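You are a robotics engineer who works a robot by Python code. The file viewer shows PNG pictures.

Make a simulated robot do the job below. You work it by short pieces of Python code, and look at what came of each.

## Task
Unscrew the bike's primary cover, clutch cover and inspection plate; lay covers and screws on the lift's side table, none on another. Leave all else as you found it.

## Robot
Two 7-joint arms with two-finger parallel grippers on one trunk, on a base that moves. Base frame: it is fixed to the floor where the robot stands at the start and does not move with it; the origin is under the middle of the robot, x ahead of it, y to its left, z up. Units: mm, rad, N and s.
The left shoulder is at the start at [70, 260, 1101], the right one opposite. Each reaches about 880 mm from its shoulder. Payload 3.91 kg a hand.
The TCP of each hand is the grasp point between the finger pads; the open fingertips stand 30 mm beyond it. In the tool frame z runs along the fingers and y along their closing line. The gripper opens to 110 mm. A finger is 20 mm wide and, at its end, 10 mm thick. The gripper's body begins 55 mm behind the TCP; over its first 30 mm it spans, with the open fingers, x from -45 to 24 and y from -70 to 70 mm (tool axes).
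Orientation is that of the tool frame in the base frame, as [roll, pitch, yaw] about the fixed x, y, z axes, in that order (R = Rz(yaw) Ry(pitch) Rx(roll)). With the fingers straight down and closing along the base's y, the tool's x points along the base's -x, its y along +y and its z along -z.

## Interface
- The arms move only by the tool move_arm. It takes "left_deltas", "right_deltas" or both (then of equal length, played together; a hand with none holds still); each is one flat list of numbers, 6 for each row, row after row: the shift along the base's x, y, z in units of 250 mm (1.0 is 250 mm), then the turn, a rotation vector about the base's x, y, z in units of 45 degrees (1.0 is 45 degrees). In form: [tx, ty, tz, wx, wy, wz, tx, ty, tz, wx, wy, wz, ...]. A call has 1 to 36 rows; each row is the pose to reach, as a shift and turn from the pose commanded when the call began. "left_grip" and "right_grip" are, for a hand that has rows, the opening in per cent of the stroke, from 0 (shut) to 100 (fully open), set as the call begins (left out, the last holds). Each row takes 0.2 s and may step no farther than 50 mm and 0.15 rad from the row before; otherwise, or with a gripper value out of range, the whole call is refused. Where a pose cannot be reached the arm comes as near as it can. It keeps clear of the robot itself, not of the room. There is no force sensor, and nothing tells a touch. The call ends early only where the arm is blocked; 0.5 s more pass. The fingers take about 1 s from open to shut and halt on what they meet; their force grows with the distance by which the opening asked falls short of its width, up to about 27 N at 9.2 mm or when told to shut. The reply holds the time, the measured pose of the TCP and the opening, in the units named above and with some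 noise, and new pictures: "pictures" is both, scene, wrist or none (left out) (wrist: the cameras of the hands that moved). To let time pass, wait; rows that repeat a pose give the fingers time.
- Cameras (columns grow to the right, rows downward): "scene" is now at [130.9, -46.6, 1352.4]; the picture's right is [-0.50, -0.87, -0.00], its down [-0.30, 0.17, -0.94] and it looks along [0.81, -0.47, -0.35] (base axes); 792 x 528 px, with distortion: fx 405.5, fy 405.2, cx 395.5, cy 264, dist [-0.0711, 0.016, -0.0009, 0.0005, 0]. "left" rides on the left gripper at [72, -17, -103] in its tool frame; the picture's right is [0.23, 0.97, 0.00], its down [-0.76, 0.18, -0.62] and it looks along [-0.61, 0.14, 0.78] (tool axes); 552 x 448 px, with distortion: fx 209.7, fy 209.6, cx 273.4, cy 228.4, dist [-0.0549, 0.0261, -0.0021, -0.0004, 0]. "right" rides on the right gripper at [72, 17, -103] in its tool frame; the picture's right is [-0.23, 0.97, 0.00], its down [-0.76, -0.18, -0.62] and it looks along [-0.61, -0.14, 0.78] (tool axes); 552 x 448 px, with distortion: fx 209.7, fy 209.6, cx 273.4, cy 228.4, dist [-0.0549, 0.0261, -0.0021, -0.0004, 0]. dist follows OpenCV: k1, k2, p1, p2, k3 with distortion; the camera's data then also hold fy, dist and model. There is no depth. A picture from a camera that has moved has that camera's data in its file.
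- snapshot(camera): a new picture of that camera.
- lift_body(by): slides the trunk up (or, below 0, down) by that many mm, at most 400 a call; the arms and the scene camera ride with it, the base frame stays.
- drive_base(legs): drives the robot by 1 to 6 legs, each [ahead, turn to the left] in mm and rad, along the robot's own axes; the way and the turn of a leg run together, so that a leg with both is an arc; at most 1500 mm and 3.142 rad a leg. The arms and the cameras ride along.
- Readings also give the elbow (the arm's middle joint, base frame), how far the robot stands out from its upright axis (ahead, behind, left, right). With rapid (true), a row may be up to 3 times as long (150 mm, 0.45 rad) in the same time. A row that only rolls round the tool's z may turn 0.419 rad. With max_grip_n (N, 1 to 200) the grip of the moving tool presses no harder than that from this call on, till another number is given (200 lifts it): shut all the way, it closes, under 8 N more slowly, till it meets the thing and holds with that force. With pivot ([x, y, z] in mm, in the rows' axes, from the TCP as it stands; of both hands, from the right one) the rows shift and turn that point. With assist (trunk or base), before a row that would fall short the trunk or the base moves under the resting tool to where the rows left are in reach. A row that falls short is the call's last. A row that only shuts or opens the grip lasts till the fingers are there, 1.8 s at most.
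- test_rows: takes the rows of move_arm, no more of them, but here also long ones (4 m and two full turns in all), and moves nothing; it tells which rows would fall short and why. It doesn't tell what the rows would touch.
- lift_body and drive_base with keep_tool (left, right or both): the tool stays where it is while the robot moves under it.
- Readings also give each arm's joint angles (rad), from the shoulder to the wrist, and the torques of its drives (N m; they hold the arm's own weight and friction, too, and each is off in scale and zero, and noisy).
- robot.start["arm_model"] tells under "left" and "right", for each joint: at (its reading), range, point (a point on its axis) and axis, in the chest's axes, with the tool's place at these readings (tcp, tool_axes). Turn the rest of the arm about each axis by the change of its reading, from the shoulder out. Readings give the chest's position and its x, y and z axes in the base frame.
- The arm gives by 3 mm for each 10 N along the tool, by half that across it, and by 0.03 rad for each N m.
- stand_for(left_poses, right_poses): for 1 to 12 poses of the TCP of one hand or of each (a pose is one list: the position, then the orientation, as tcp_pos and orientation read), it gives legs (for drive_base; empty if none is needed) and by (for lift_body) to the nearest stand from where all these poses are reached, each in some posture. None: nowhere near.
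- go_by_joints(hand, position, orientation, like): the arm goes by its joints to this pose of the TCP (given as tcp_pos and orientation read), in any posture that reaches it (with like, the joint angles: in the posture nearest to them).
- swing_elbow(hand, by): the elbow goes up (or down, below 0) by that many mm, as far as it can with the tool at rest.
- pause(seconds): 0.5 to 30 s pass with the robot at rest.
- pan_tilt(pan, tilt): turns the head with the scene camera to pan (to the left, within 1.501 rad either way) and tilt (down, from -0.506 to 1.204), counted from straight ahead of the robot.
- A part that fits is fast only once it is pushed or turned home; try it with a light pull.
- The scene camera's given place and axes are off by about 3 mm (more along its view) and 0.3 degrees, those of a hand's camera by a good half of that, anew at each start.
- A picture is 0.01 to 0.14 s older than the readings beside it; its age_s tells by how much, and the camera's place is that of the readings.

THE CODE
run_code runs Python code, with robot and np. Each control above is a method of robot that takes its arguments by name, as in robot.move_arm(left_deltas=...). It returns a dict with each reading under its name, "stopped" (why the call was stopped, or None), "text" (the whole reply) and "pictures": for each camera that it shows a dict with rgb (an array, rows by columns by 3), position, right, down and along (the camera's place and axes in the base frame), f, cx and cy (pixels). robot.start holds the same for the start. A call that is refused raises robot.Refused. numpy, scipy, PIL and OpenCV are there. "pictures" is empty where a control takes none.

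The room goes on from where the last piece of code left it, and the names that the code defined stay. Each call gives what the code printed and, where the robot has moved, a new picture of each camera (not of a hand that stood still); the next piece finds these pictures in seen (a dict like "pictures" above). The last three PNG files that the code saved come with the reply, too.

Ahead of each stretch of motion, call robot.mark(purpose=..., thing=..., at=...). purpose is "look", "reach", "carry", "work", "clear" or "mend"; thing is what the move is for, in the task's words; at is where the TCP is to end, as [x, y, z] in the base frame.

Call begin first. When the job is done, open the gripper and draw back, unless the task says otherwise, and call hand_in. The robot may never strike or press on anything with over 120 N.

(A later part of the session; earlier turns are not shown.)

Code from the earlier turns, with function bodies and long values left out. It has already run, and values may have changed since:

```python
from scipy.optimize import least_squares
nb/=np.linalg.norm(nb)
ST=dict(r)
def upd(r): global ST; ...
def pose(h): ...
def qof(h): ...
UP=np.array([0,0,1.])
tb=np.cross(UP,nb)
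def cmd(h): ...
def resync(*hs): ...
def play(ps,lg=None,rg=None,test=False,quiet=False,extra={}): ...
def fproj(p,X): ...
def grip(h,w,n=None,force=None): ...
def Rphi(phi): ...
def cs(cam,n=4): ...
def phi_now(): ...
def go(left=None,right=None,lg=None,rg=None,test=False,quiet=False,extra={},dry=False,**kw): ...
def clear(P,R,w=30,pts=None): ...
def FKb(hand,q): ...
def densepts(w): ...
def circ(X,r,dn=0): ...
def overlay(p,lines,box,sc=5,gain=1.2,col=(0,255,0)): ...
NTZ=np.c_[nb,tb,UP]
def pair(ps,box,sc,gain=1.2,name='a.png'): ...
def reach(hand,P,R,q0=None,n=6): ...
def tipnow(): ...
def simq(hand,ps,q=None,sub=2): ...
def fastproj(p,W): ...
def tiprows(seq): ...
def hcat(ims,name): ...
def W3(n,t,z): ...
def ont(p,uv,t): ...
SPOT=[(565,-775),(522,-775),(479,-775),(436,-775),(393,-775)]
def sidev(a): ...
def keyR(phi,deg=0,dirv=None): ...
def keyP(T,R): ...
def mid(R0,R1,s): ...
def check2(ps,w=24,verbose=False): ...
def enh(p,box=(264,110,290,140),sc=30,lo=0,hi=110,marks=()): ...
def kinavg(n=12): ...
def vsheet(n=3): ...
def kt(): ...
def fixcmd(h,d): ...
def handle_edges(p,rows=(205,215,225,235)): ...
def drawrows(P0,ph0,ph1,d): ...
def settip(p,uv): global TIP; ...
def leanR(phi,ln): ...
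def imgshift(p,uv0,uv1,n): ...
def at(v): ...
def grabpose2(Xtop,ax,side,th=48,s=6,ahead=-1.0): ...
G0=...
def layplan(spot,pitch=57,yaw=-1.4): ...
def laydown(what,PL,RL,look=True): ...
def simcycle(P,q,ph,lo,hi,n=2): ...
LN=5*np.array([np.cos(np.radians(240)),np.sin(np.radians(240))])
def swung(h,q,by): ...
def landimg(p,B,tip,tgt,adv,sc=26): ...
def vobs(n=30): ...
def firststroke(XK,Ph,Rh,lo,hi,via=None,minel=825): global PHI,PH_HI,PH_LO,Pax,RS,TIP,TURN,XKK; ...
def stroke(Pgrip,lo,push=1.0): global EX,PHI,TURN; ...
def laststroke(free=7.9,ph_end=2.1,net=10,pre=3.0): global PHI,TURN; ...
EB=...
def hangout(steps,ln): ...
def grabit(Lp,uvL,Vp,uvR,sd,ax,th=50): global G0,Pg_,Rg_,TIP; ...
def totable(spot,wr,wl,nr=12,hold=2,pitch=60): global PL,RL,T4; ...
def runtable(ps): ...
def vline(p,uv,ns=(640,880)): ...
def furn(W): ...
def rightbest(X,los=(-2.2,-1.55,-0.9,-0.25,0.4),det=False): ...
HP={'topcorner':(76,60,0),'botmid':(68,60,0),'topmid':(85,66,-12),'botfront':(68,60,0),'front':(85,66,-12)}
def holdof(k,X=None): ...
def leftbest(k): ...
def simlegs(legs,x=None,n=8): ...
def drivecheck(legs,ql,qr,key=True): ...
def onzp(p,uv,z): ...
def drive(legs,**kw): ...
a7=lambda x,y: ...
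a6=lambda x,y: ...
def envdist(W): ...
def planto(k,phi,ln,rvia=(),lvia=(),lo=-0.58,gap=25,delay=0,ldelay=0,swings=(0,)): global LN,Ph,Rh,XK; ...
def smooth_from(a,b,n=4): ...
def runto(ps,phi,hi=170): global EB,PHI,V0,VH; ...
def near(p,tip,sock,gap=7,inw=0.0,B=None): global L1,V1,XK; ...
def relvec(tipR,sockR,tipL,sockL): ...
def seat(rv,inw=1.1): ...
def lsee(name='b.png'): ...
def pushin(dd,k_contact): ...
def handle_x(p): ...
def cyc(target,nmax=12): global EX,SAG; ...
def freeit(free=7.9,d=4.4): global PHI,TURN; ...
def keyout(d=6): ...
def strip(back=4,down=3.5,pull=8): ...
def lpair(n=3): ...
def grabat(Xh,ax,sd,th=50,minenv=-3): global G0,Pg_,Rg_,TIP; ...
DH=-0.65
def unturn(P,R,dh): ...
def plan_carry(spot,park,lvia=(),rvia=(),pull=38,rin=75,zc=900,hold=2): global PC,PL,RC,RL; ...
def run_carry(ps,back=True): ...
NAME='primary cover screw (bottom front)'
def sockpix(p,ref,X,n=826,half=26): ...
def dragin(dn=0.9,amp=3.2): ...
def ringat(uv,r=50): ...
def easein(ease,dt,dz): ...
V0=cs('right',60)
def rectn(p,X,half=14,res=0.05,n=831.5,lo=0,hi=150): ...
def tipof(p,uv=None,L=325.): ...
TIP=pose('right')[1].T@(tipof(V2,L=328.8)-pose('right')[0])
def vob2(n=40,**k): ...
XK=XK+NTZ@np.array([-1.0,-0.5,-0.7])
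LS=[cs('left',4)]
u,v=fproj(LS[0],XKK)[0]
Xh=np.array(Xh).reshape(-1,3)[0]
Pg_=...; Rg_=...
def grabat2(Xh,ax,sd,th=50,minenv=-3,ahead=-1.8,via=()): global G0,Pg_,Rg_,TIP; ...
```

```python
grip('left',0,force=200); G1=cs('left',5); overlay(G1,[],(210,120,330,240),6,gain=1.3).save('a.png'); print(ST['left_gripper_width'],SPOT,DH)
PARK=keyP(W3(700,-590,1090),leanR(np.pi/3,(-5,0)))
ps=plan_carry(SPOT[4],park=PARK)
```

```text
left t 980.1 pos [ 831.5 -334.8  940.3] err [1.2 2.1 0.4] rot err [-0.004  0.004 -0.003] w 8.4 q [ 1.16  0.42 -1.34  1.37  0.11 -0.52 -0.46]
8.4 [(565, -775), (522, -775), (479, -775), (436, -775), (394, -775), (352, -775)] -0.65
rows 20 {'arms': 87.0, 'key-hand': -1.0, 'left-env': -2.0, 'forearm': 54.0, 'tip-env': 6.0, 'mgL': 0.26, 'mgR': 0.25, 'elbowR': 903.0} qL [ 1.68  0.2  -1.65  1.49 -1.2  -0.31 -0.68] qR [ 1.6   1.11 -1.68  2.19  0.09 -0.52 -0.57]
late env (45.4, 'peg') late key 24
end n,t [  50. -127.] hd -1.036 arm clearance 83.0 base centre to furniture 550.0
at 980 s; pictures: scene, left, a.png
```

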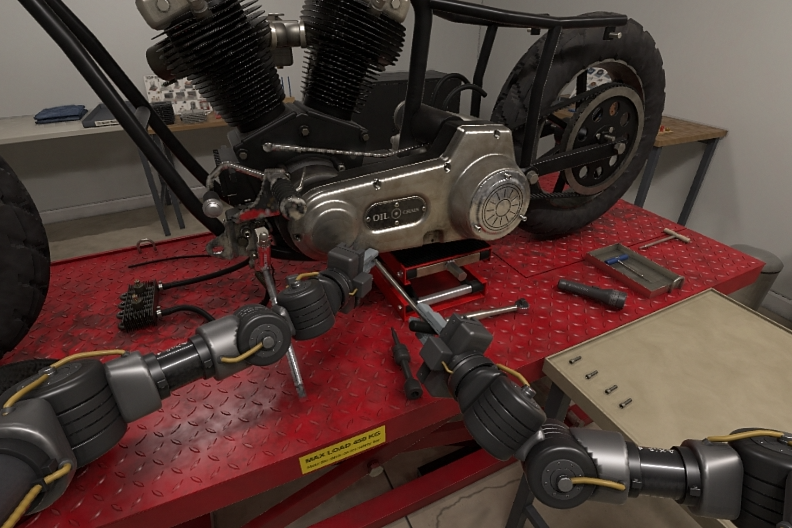

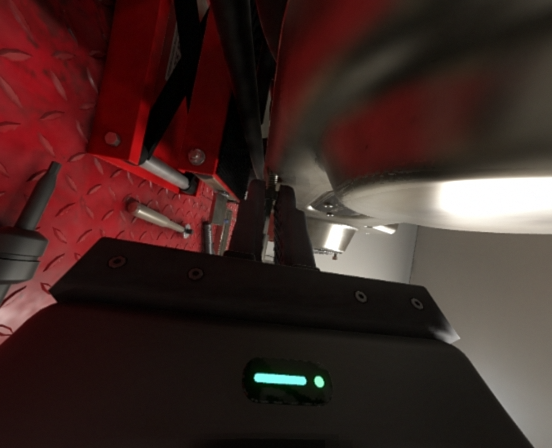

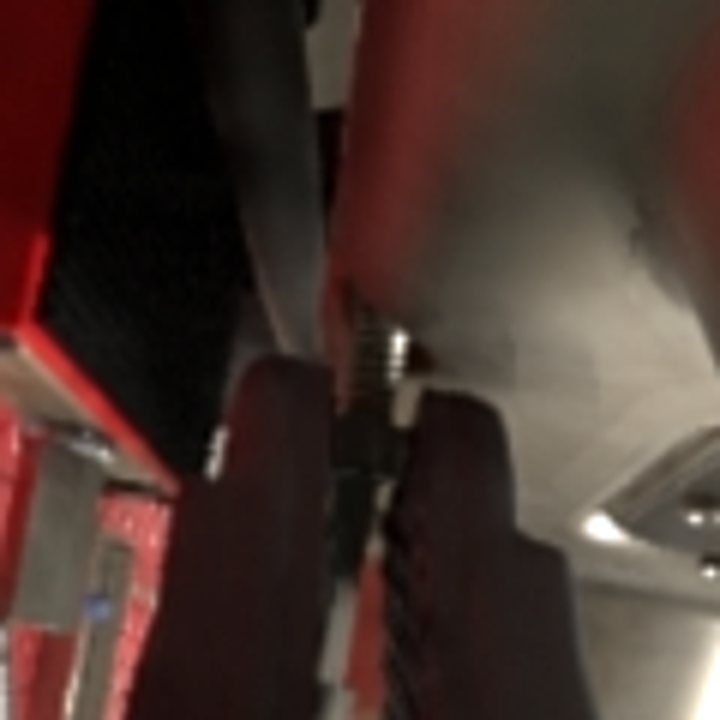

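```python
print(run_carry(ps)); PHI=np.pi/3; print(ST['robot x, y, heading'],phi_now())
```

```text
every row is in reach
base [  51. -131.] -1.035
left t 986.7 pos [ 425.8 -657.3  900.5] err [0.9 6.  0.5] rot err [0.003 0.007 0.002] w 8.4 q [ 1.68  0.21 -1.65  1.48 -1.2  -0.3  -0.68]
right t 986.7 pos [ 174.7 -756.8 1090.7] err [-0.1  4.6  0.7] rot err [ 0.001 -0.001 -0.005] w 16.1 q [ 1.58  1.11 -1.66  2.18  0.09 -0.52 -0.57]
every row is in reach
corner z 722.7 w 8.4
base [  53. -133.] -0.397
left t 994.0 pos [ 672.6 -338.   902. ] err [-3.5  6.3  2. ] rot err [0.    0.01  0.005] w 22.5 q [ 1.68  0.2  -1.64  1.48 -1.21 -0.3  -0.68]
right t 994.0 pos [ 530.6 -565.9 1090.3] err [-2.6  5.9  0.3] rot err [-0.001 -0.    -0.003] w 16.1 q [ 1.57  1.11 -1.65  2.19  0.09 -0.52 -0.57]
True
[66.0, -126.8, -0.397] 1.0463224893958585
at 994 s; pictures: scene, right, left, a.png
```

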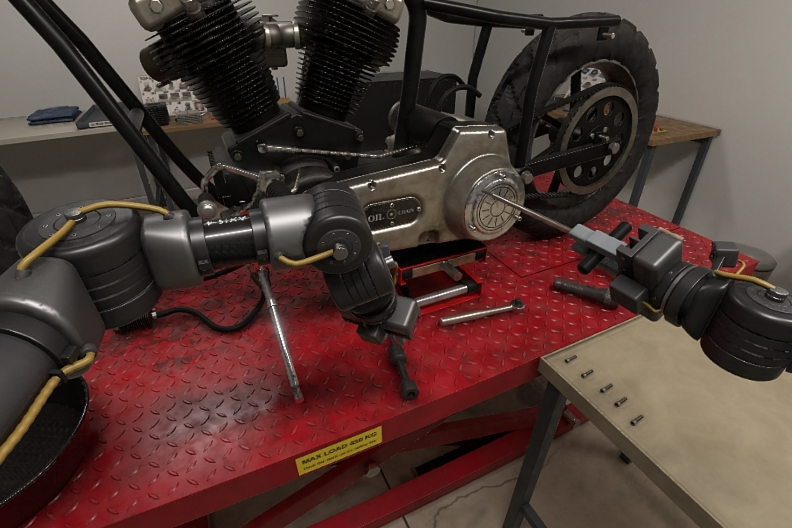

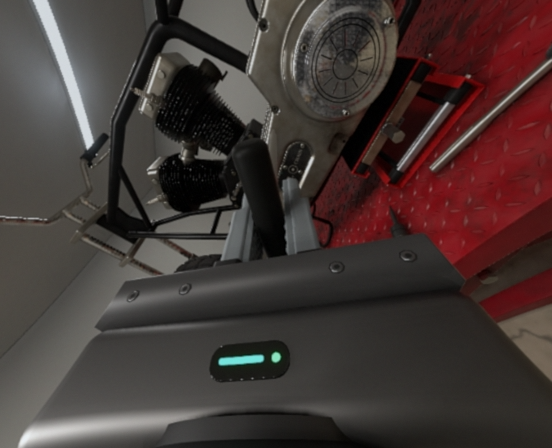

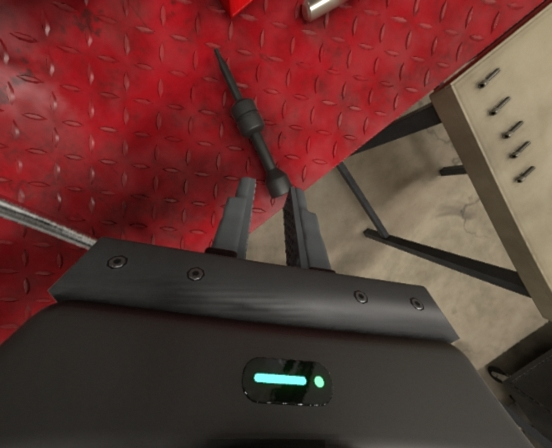

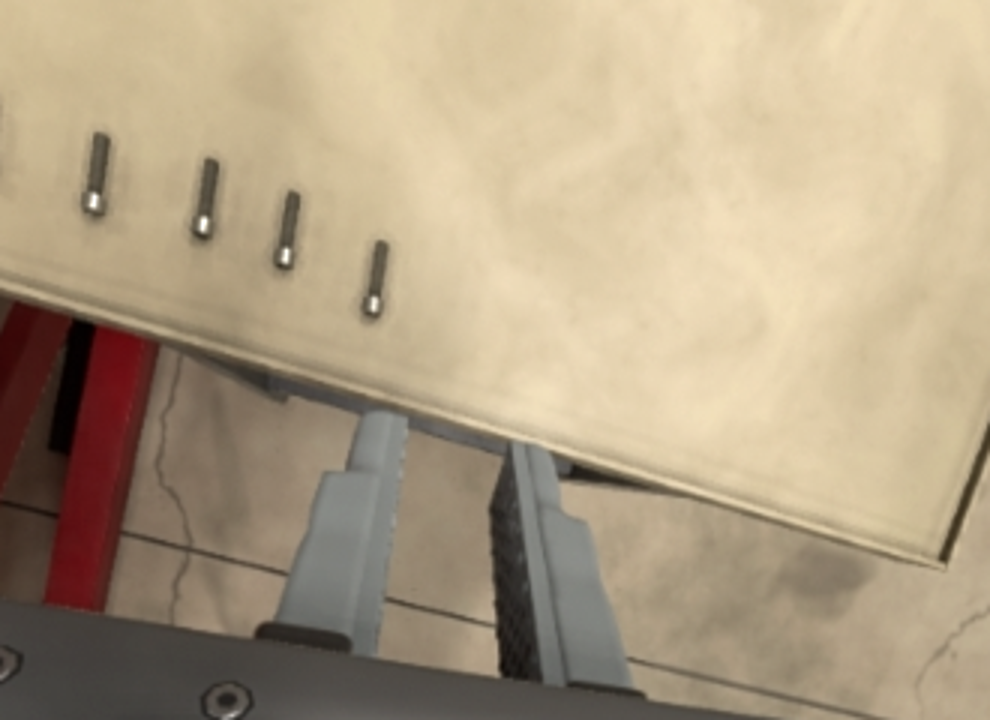

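```python
resync('left','right'); TIP=np.array([0,0,222.])
NAME='primary cover screw (front)'
print(ST['right_elbow'],qof('right').round(2),qof('left').round(2))
for lo in(-0.58,-0.25):
    ps,c=planto('front',2*np.pi/3,(-5,0),lvia=[(W3(640,-250,960),0.6)],lo=lo,delay=2,swings=(0,60,120))
```

```text
[80.9, -764.8, 1108.1] [ 1.57  1.11 -1.65  2.19  0.09 -0.52 -0.57] [ 1.68  0.2  -1.64  1.48 -1.21 -0.3  -0.68]
rows 16 {'arms': 90.0, 'key-hand': 23.0, 'left-env': 46.0, 'forearm': 90.0, 'tip-env': 10.0, 'mgL': 0.31, 'mgR': 0.22, 'elbowR': 899.0} qL [ 0.86  0.89 -1.13  1.88  0.28 -0.13 -0.4 ] qR [ 1.02  0.19 -1.47  2.    0.73 -0.99 -0.51]
 swing 0 path mg 0.22 {'elbow': array([ 200., -338.,  797.]), 'mg': -0.03, 'j7': (np.float64(-2.21), np.float64(1.69))}
 swing 60 path mg 0.22 {'elbow': array([ 213., -384.,  801.]), 'mg': 0.16, 'j7': (np.float64(-1.68), np.float64(1.9))}
 swing 120 path mg 0.02 {'elbow': array([ 227., -428.,  814.]), 'mg': 0.23, 'j7': (np.float64(-1.41), np.float64(2.02))}
rows 16 {'arms': 90.0, 'key-hand': 23.0, 'left-env': 46.0, 'forearm': 90.0, 'tip-env': 10.0, 'mgL': 0.31, 'mgR': 0.22, 'elbowR': 899.0} qL [ 0.86  0.89 -1.13  1.88  0.28 -0.13 -0.4 ] qR [ 1.02  0.19 -1.47  2.    0.73 -0.99 -0.51]
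 swing 0 path mg 0.22 {'elbow': array([ 201., -343.,  797.]), 'mg': -0.11, 'j7': (np.float64(-2.09), np.float64(1.94))}
 swing 60 path mg 0.22 {'elbow': array([ 204., -355.,  797.]), 'mg': 0.1, 'j7': (np.float64(-1.54), np.float64(2.15))}
 swing 120 path mg 0.02 {'elbow': array([ 218., -401.,  805.]), 'mg': 0.2, 'j7': (np.float64(-1.25), np.float64(2.27))}
at 994 s; pictures: none, as the robot has not moved
```

```python
b=rightbest(XK,det=True); print(b[:5],b[5].round(2))
rr=ps['right']
for by in(0,60,120):
    q0=swung('right',qof('right'),by) if by else qof('right')
    Q=simq('right',rr+smooth_from(rr[-1],(XK-nb*216,Rphi(2*np.pi/3))),q0)
    print('by',by,Q[-1].round(2),(FKb('right',Q[-1])[2][3]@NTZ).round())
    for lo in(-2.2,-1.9,-1.6,-1.3,-1.0,-0.7): print('   ',lo,simcycle(XK-nb*216,Q[-1],2*np.pi/3,lo,lo+5.75,n=3))
print([ (j['range']) for j in robot.start['arm_model']['right']['joints']] if 'joints' in robot.start['arm_model']['right'] else robot.start['arm_model']['right'].keys())
```

```text
(0.22, -0.25, 0.22, 198, 1126) [ 1.67 -0.02 -2.23  1.85  0.94 -1.3   0.17]
by 0 [ 1.03  0.05 -1.49  1.84  0.9  -1.01 -0.64] [ 282. -536.  914.]
    -2.2 {'elbow': array([ 230., -437.,  819.]), 'mg': 0.23, 'j7': (np.float64(-2.97), np.float64(0.44))}
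    -1.9 {'elbow': array([ 222., -413.,  809.]), 'mg': 0.22, 'j7': (np.float64(-2.82), np.float64(0.67))}
    -1.6 {'elbow': array([ 214., -387.,  802.]), 'mg': 0.17, 'j7': (np.float64(-2.68), np.float64(0.9))}
    -1.3 {'elbow': array([ 206., -360.,  798.]), 'mg': 0.11, 'j7': (np.float64(-2.55), np.float64(1.13))}
    -1.0 {'elbow': array([ 201., -341.,  797.]), 'mg': 0.04, 'j7': (np.float64(-2.43), np.float64(1.36))}
    -0.7 {'elbow': array([ 201., -340.,  797.]), 'mg': -0.02, 'j7': (np.float64(-2.32), np.float64(1.6))}
by 60 [ 1.27  0.07 -1.78  1.84  0.99 -1.12 -0.38] [ 308. -559.  989.]
    -2.2 {'elbow': array([ 257., -497.,  861.]), 'mg': 0.18, 'j7': (np.float64(-2.5), np.float64(0.65))}
    -1.9 {'elbow': array([ 248., -479.,  845.]), 'mg': 0.21, 'j7': (np.float64(-2.36), np.float64(0.88))}
    -1.6 {'elbow': array([ 239., -459.,  831.]), 'mg': 0.23, 'j7': (np.float64(-2.21), np.float64(1.11))}
    -1.3 {'elbow': array([ 230., -437.,  819.]), 'mg': 0.23, 'j7': (np.float64(-2.07), np.float64(1.34))}
    -1.0 {'elbow': array([ 222., -413.,  809.]), 'mg': 0.22, 'j7': (np.float64(-1.92), np.float64(1.57))}
    -0.7 {'elbow': array([ 214., -387.,  802.]), 'mg': 0.17, 'j7': (np.float64(-1.78), np.float64(1.8))}
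by 120 [ 1.42  0.05 -1.96  1.83  1.02 -1.19 -0.18] [ 322. -561. 1040.]
    -2.2 {'elbow': array([ 273., -524.,  894.]), 'mg': 0.11, 'j7': (np.float64(-2.22), np.float64(0.78))}
    -1.9 {'elbow': array([ 264., -510.,  875.]), 'mg': 0.15, 'j7': (np.float64(-2.09), np.float64(1.01))}
    -1.6 {'elbow': array([ 255., -493.,  857.]), 'mg': 0.19, 'j7': (np.float64(-1.94), np.float64(1.24))}
    -1.3 {'elbow': array([ 246., -474.,  841.]), 'mg': 0.22, 'j7': (np.float64(-1.8), np.float64(1.46))}
    -1.0 {'elbow': array([ 237., -454.,  827.]), 'mg': 0.23, 'j7': (np.float64(-1.65), np.float64(1.69))}
    -0.7 {'elbow': array([ 228., -431.,  816.]), 'mg': 0.23, 'j7': (np.float64(-1.51), np.float64(1.92))}
dict_keys(['at', 'range', 'point', 'axis', 'slides', 'tcp', 'tool_axes'])
at 994 s; pictures: none, as the robot has not moved
```

```python
robot.mark(purpose='reach',thing=NAME+' with the key',at=[float(v) for v in XK-nb*216])
r=upd(robot.swing_elbow(hand='right',by=60)); print(r['stopped'],ST['right_elbow'],qof('right').round(2)); resync('right')
ps,c=planto('front',2*np.pi/3,(-5,-1),lvia=[(W3(640,-250,960),0.6)],lo=-1.3,delay=2,gap=20)
if c[0]>30 and c[1]>10 and c[2]>15 and c[5]>0.1 and c[6]>0.1: print(runto(ps,2*np.pi/3,hi=170))
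```

```text
None [93.5, -758.2, 1158.0] [ 1.9   1.06 -2.12  2.18  0.31 -0.53 -0.54]
rows 16 {'arms': 87.0, 'key-hand': 23.0, 'left-env': 46.0, 'forearm': 90.0, 'tip-env': 5.0, 'mgL': 0.3, 'mgR': 0.23, 'elbowR': 965.0} qL [ 0.86  0.9  -1.13  1.88  0.28 -0.13 -0.4 ] qR [ 1.25  0.19 -1.78  1.96  0.92 -1.02 -0.34]
 swing 0 path mg 0.23 {'elbow': array([ 231., -438.,  819.]), 'mg': 0.23, 'j7': (np.float64(-2.09), np.float64(1.32))}
every row is in reach
kin [-19.   -1.4  -2.4] cmd [-20.  -0.   0.]
True
at 999 s; pictures: scene, right, left, a.png
```

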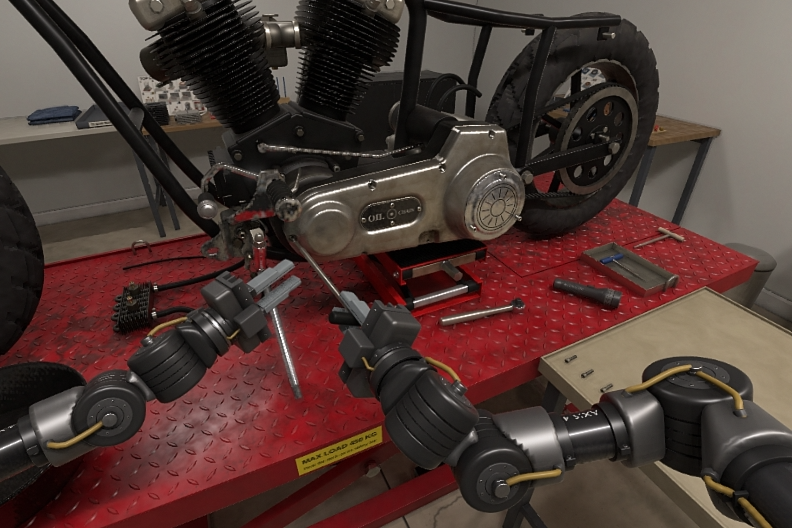

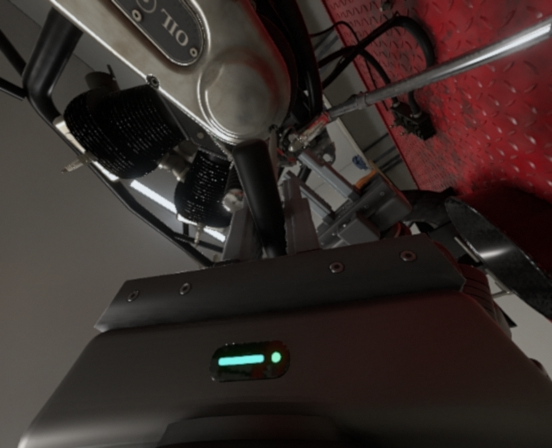

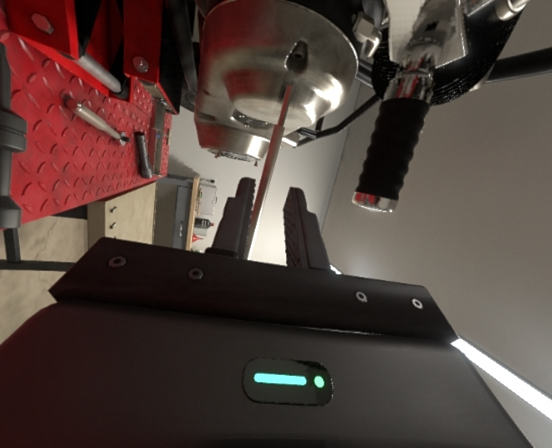

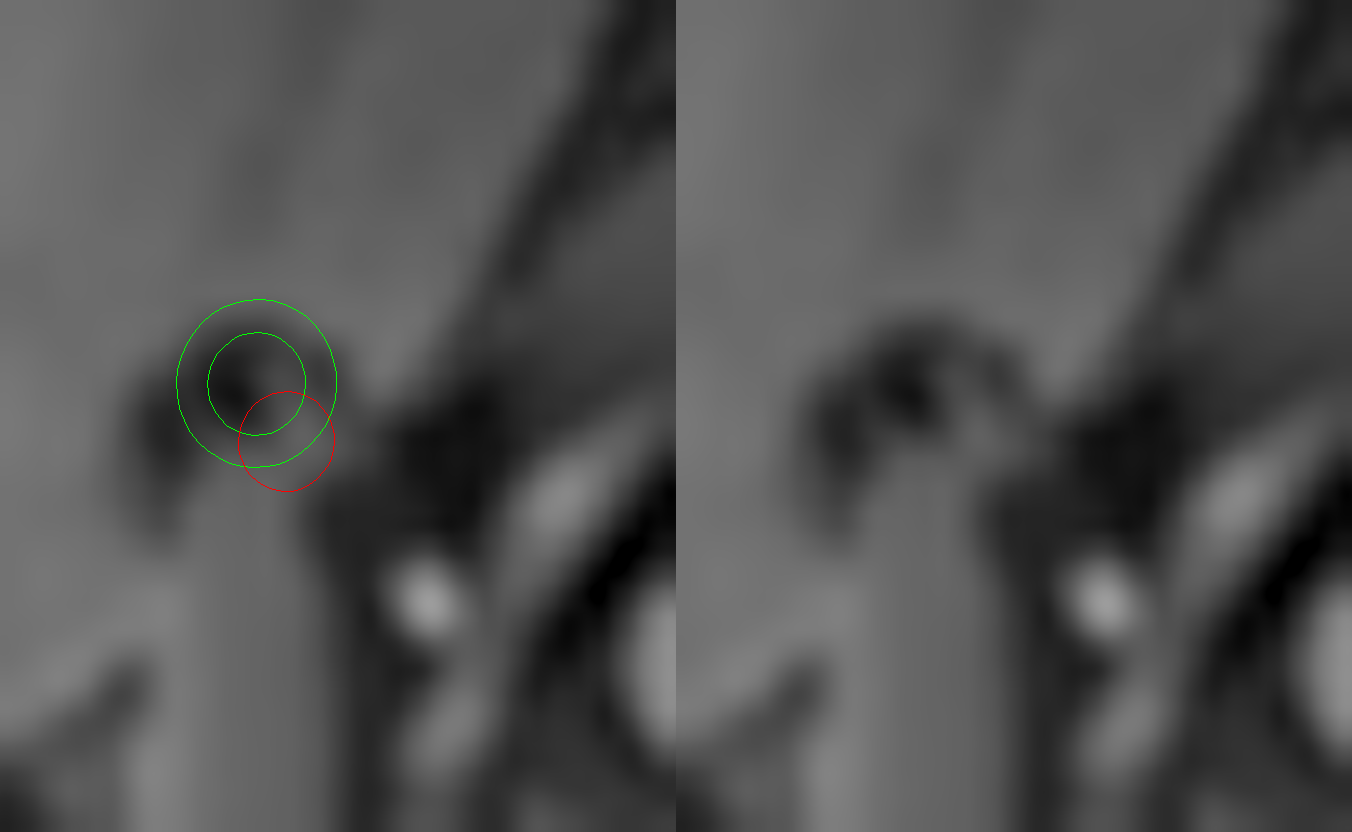

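```python
L0=cs('left',20); u,v=fproj(L0,XK)[0]; BL=(int(u)-22,int(v)-16); print(u,v,BL)
bx=(BL[0],BL[1],BL[0]+44,BL[1]+56)
hcat([overlay(L0,[],bx,16,gain=1.6),overlay(L0,[circ(XK,4.75),circ(XK,2.9),np.array([XK,XK-nb*30])],bx,16,gain=1.6)],'a.png')
```

```text
294.7049594232471 53.82342934430676 (272, 37)
at 999 s; pictures: a.png
```

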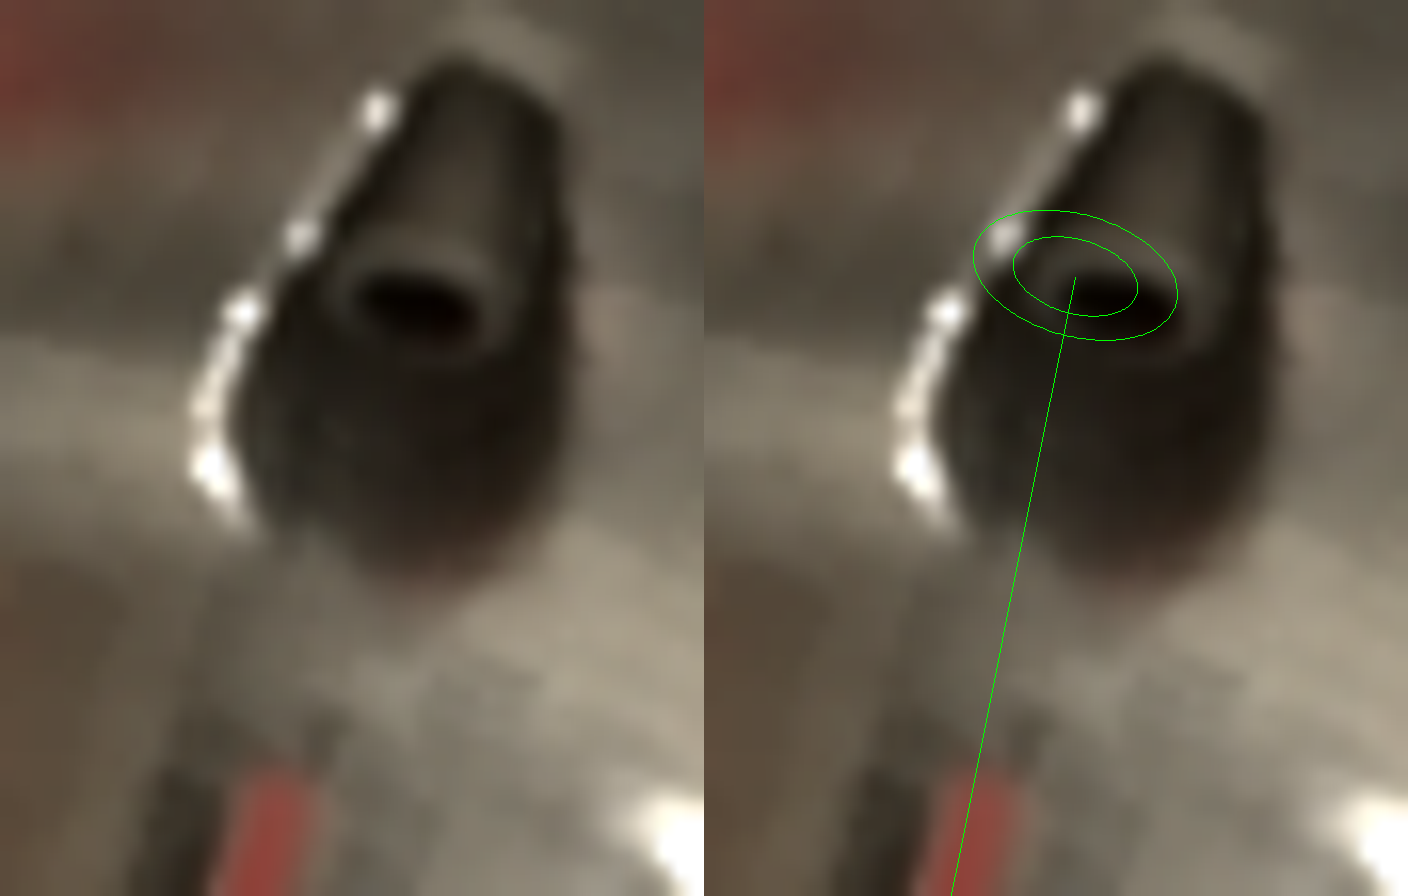

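```python
def rel2(V,L,tipR,sockR,tipL,sockL,scL=16,x0=-7.,wR=0.35,wL=0.4):
    dR=(np.array(tipR)-np.array(sockR))/26; dL=(np.array(tipL)-np.array(sockL))/scL
    f=lambda x:np.r_[(fastproj(V,XK+NTZ@x)-fastproj(V,XK)-dR)/wR,(fastproj(L,XK+NTZ@x)-fastproj(L,XK)-dL)/wL]
    o=least_squares(f,np.array([x0,0,0])); print('tip - socket',o.x.round(2),'res',o.fun.round(1)); return o.x
rv=rel2(V0,L0,(243,500),(232,392),(252,778),(415,302))
def look2b(nL=20,h=44):
    V=cs('right',40); L=cs('left',nL); bx=(BL[0],BL[1],BL[0]+44,BL[1]+h)
    print('kin n',((kt()-XK)@nb).round(1),'cmd n',((tipnow()-XK)@nb).round(1))
    hcat([enh(V,**EB),overlay(L,[],bx,16,gain=1.8)],'a.png'); return V,L
d=np.array([-4.0,0.8,0.1])-rv; print(d)
if abs(rv[0]+20)<4 and np.abs(rv[1:]).max()<5:
    tiprows([(d*s,0) for s in(0.45,0.85,1)]); V1,L1=look2b()
```

```text
tip - socket [-20.53  -0.84  -2.17] res [ 2.6 -3.5  2.4  1. ]
[16.527  1.635  2.267]
kin n -3.1 cmd n -3.5
at 1000 s; pictures: scene, right, a.png
```

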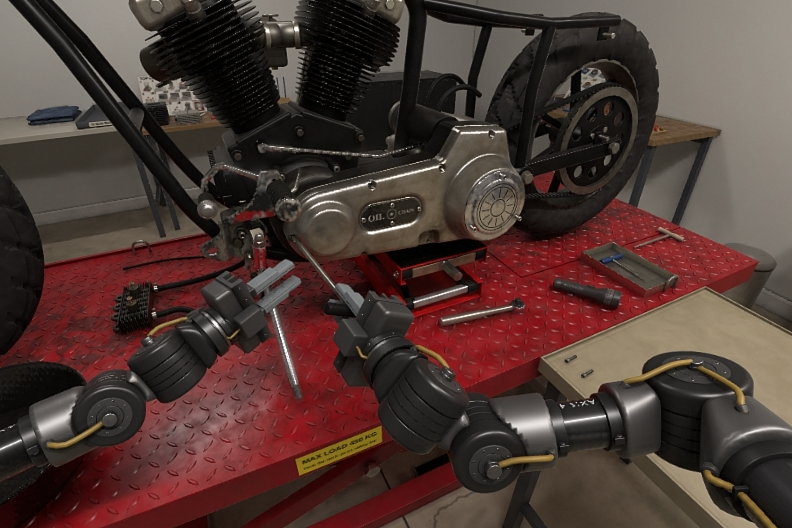

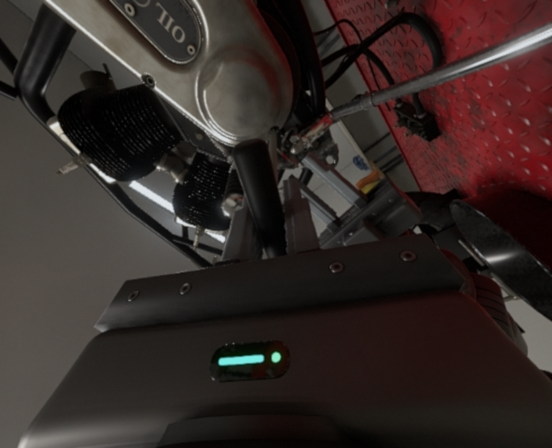

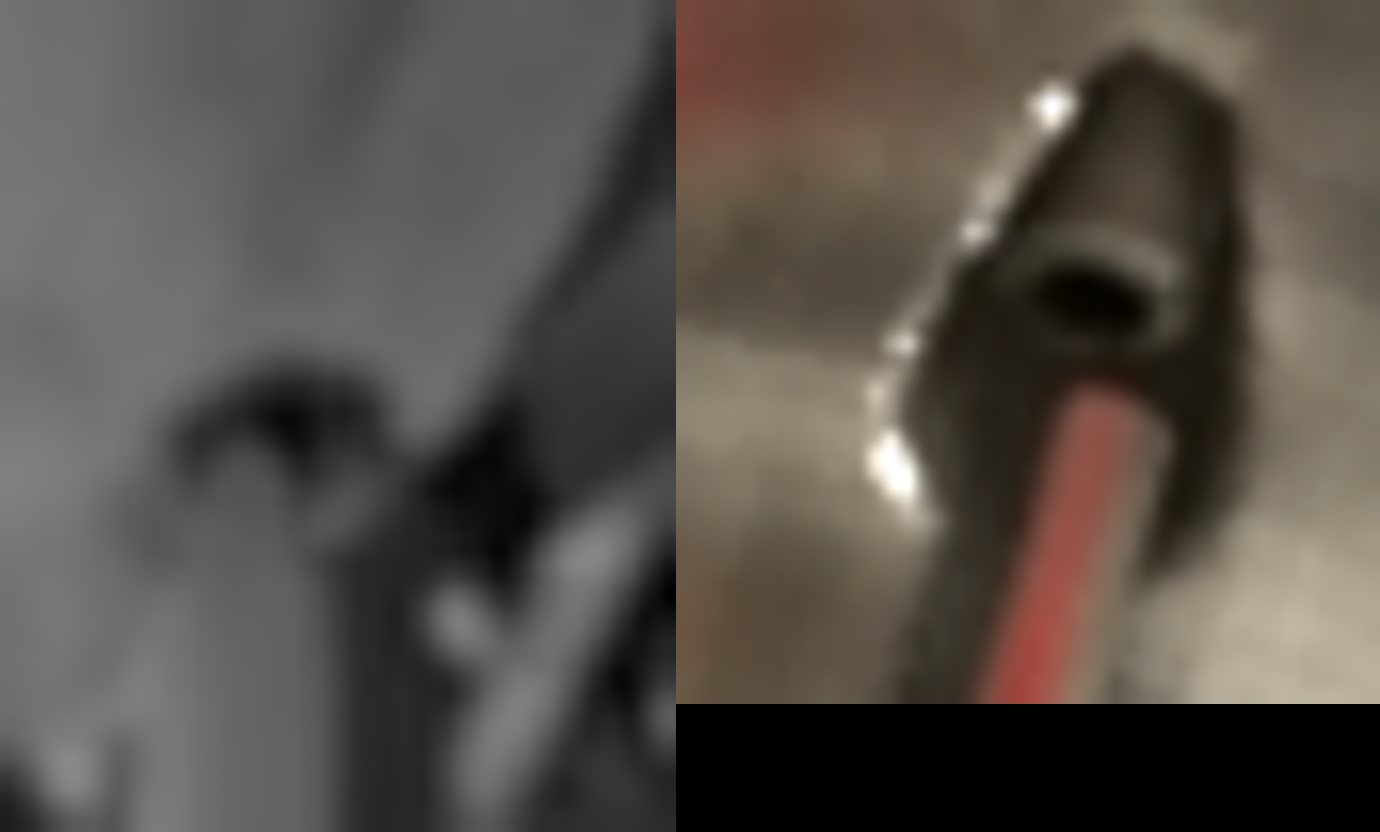

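```python
rv=rel2(V1,L1,(245,490),(288,432),(436,422),(416,298),x0=-4,wR=0.5,wL=0.25)
dd=np.r_[0,LN/np.linalg.norm(LN)]; d=-dd*0.7+[-0.2,0,0]-rv; print(d)
tiprows([(d*[0.5,0.9,0.9],0),(d*[0.85,1,1],0),(d,0)]); V2,L2=look2b()
```

```text
tip - socket [-4.02 -0.57  2.34] res [ 0.7 -1.   0.3  0.1]
[ 3.822  1.252 -2.203]
kin n -0.7 cmd n 0.3
at 1001 s; pictures: scene, right, a.png
```

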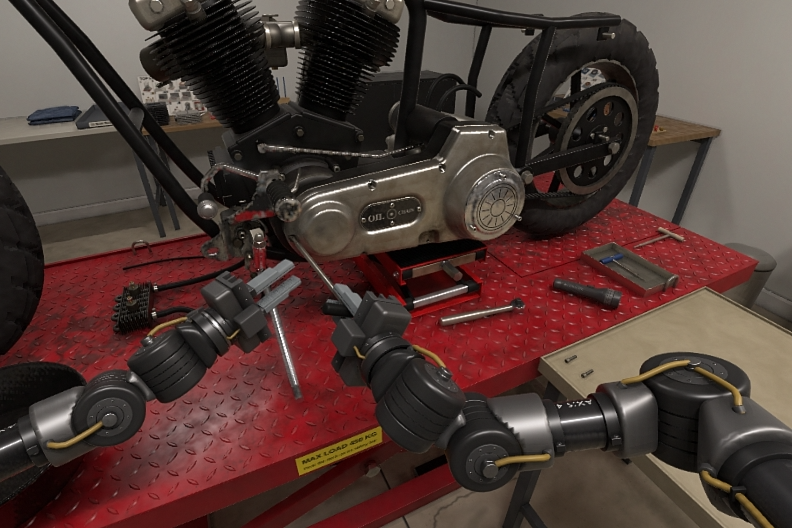

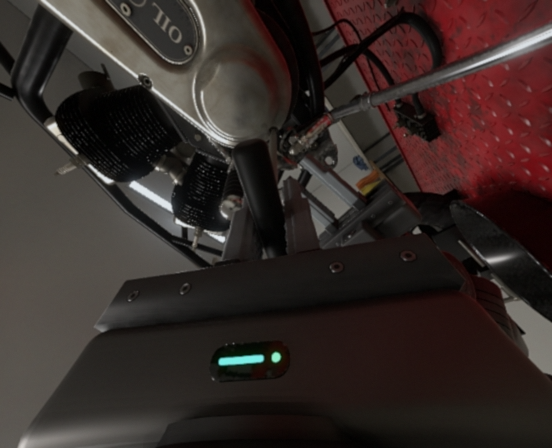

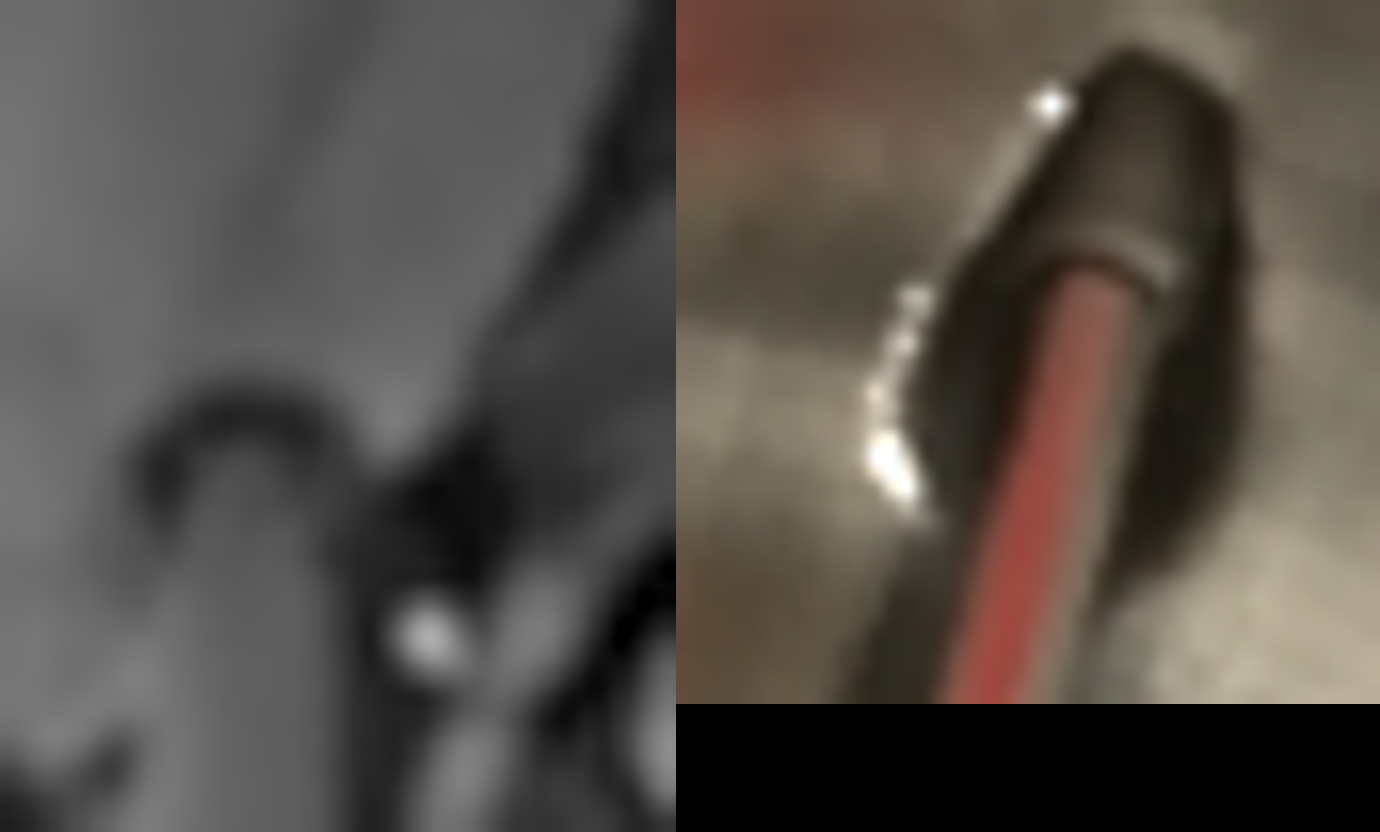

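```python
robot.mark(purpose='work',thing='seat the key in the '+NAME,at=[float(v) for v in XK-nb*218])
tiprows([([0.5,-0.3,-0.1],-0.1),([1.2,-0.5,-0.2],0.08),([2.4,-0.5,-0.2],-0.04),([3.8,-0.5,-0.2],0)]); V3,L3=look2b()
```

```text
kin n 1.1 cmd n 4.1
at 1003 s; pictures: scene, a.png
```

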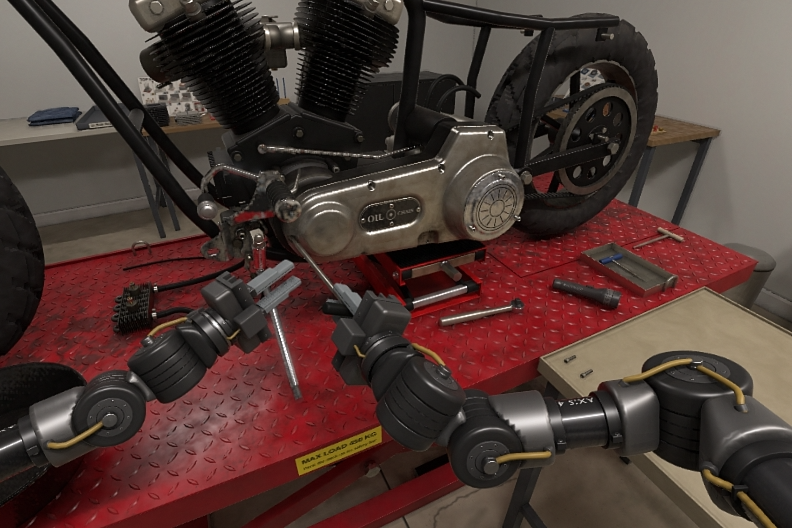

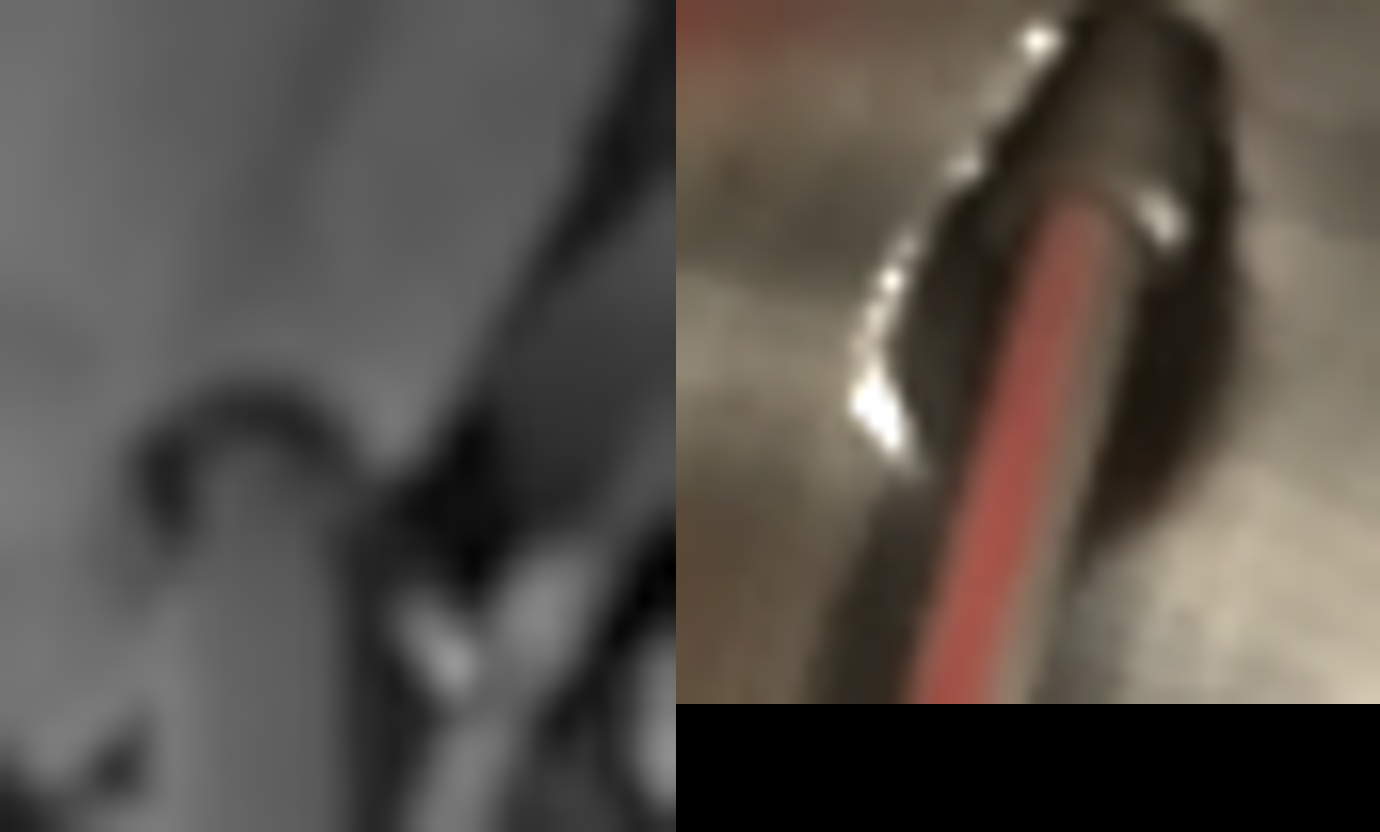

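```python
bx=(BL[0]-8,BL[1],BL[0]+42,BL[1]+80)
pair([L1,L2,L3],bx,11,gain=1.6)
print(ST['right_joint_torques'] if 'right_joint_torques' in ST else list(ST.keys()))
```

```text
['stopped', 'text', 'time', 'left_tcp_pos', 'left_orientation', 'left_gripper_width', 'left_joint angles', 'left_joint torques', 'left_elbow', 'right_tcp_pos', 'right_orientation', 'right_gripper_width', 'right_joint angles', 'right_joint torques', 'right_elbow', "right joints allow a turn about the tool's z of", 'trunk travel left (down, up)', 'robot x, y, heading', 'stands out', 'chest position', 'chest axes', 'head pan, tilt', 'pictures']
at 1003 s; pictures: a.png
```

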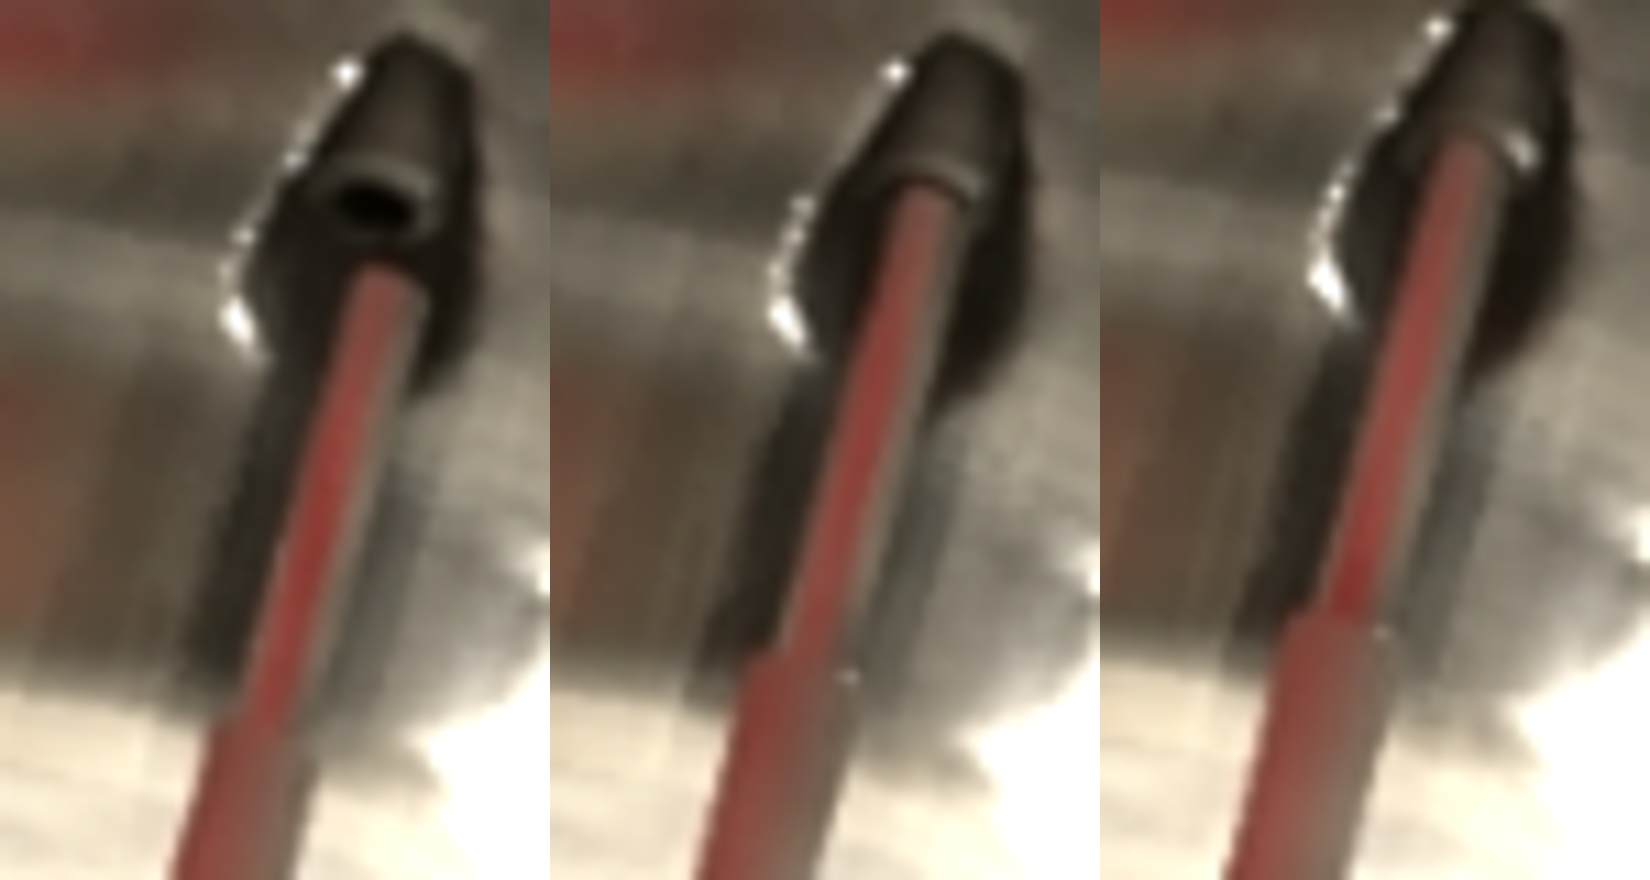

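```python
tiprows([([-3.2,-0.2,0],-0.1),([-3.9,-0.6,-0.1],-0.22),([-3.8,-0.9,-0.1],-0.06),([-3.4,-0.9,-0.1],0.1),([-2.6,-0.9,-0.1],0)]); V4,L4=look2b()
pair([L2,L4],bx,11,gain=1.6,name='b.png')
```

```text
kin n 1.7 cmd n 1.5
at 1004 s; pictures: scene, a.png, b.png
```

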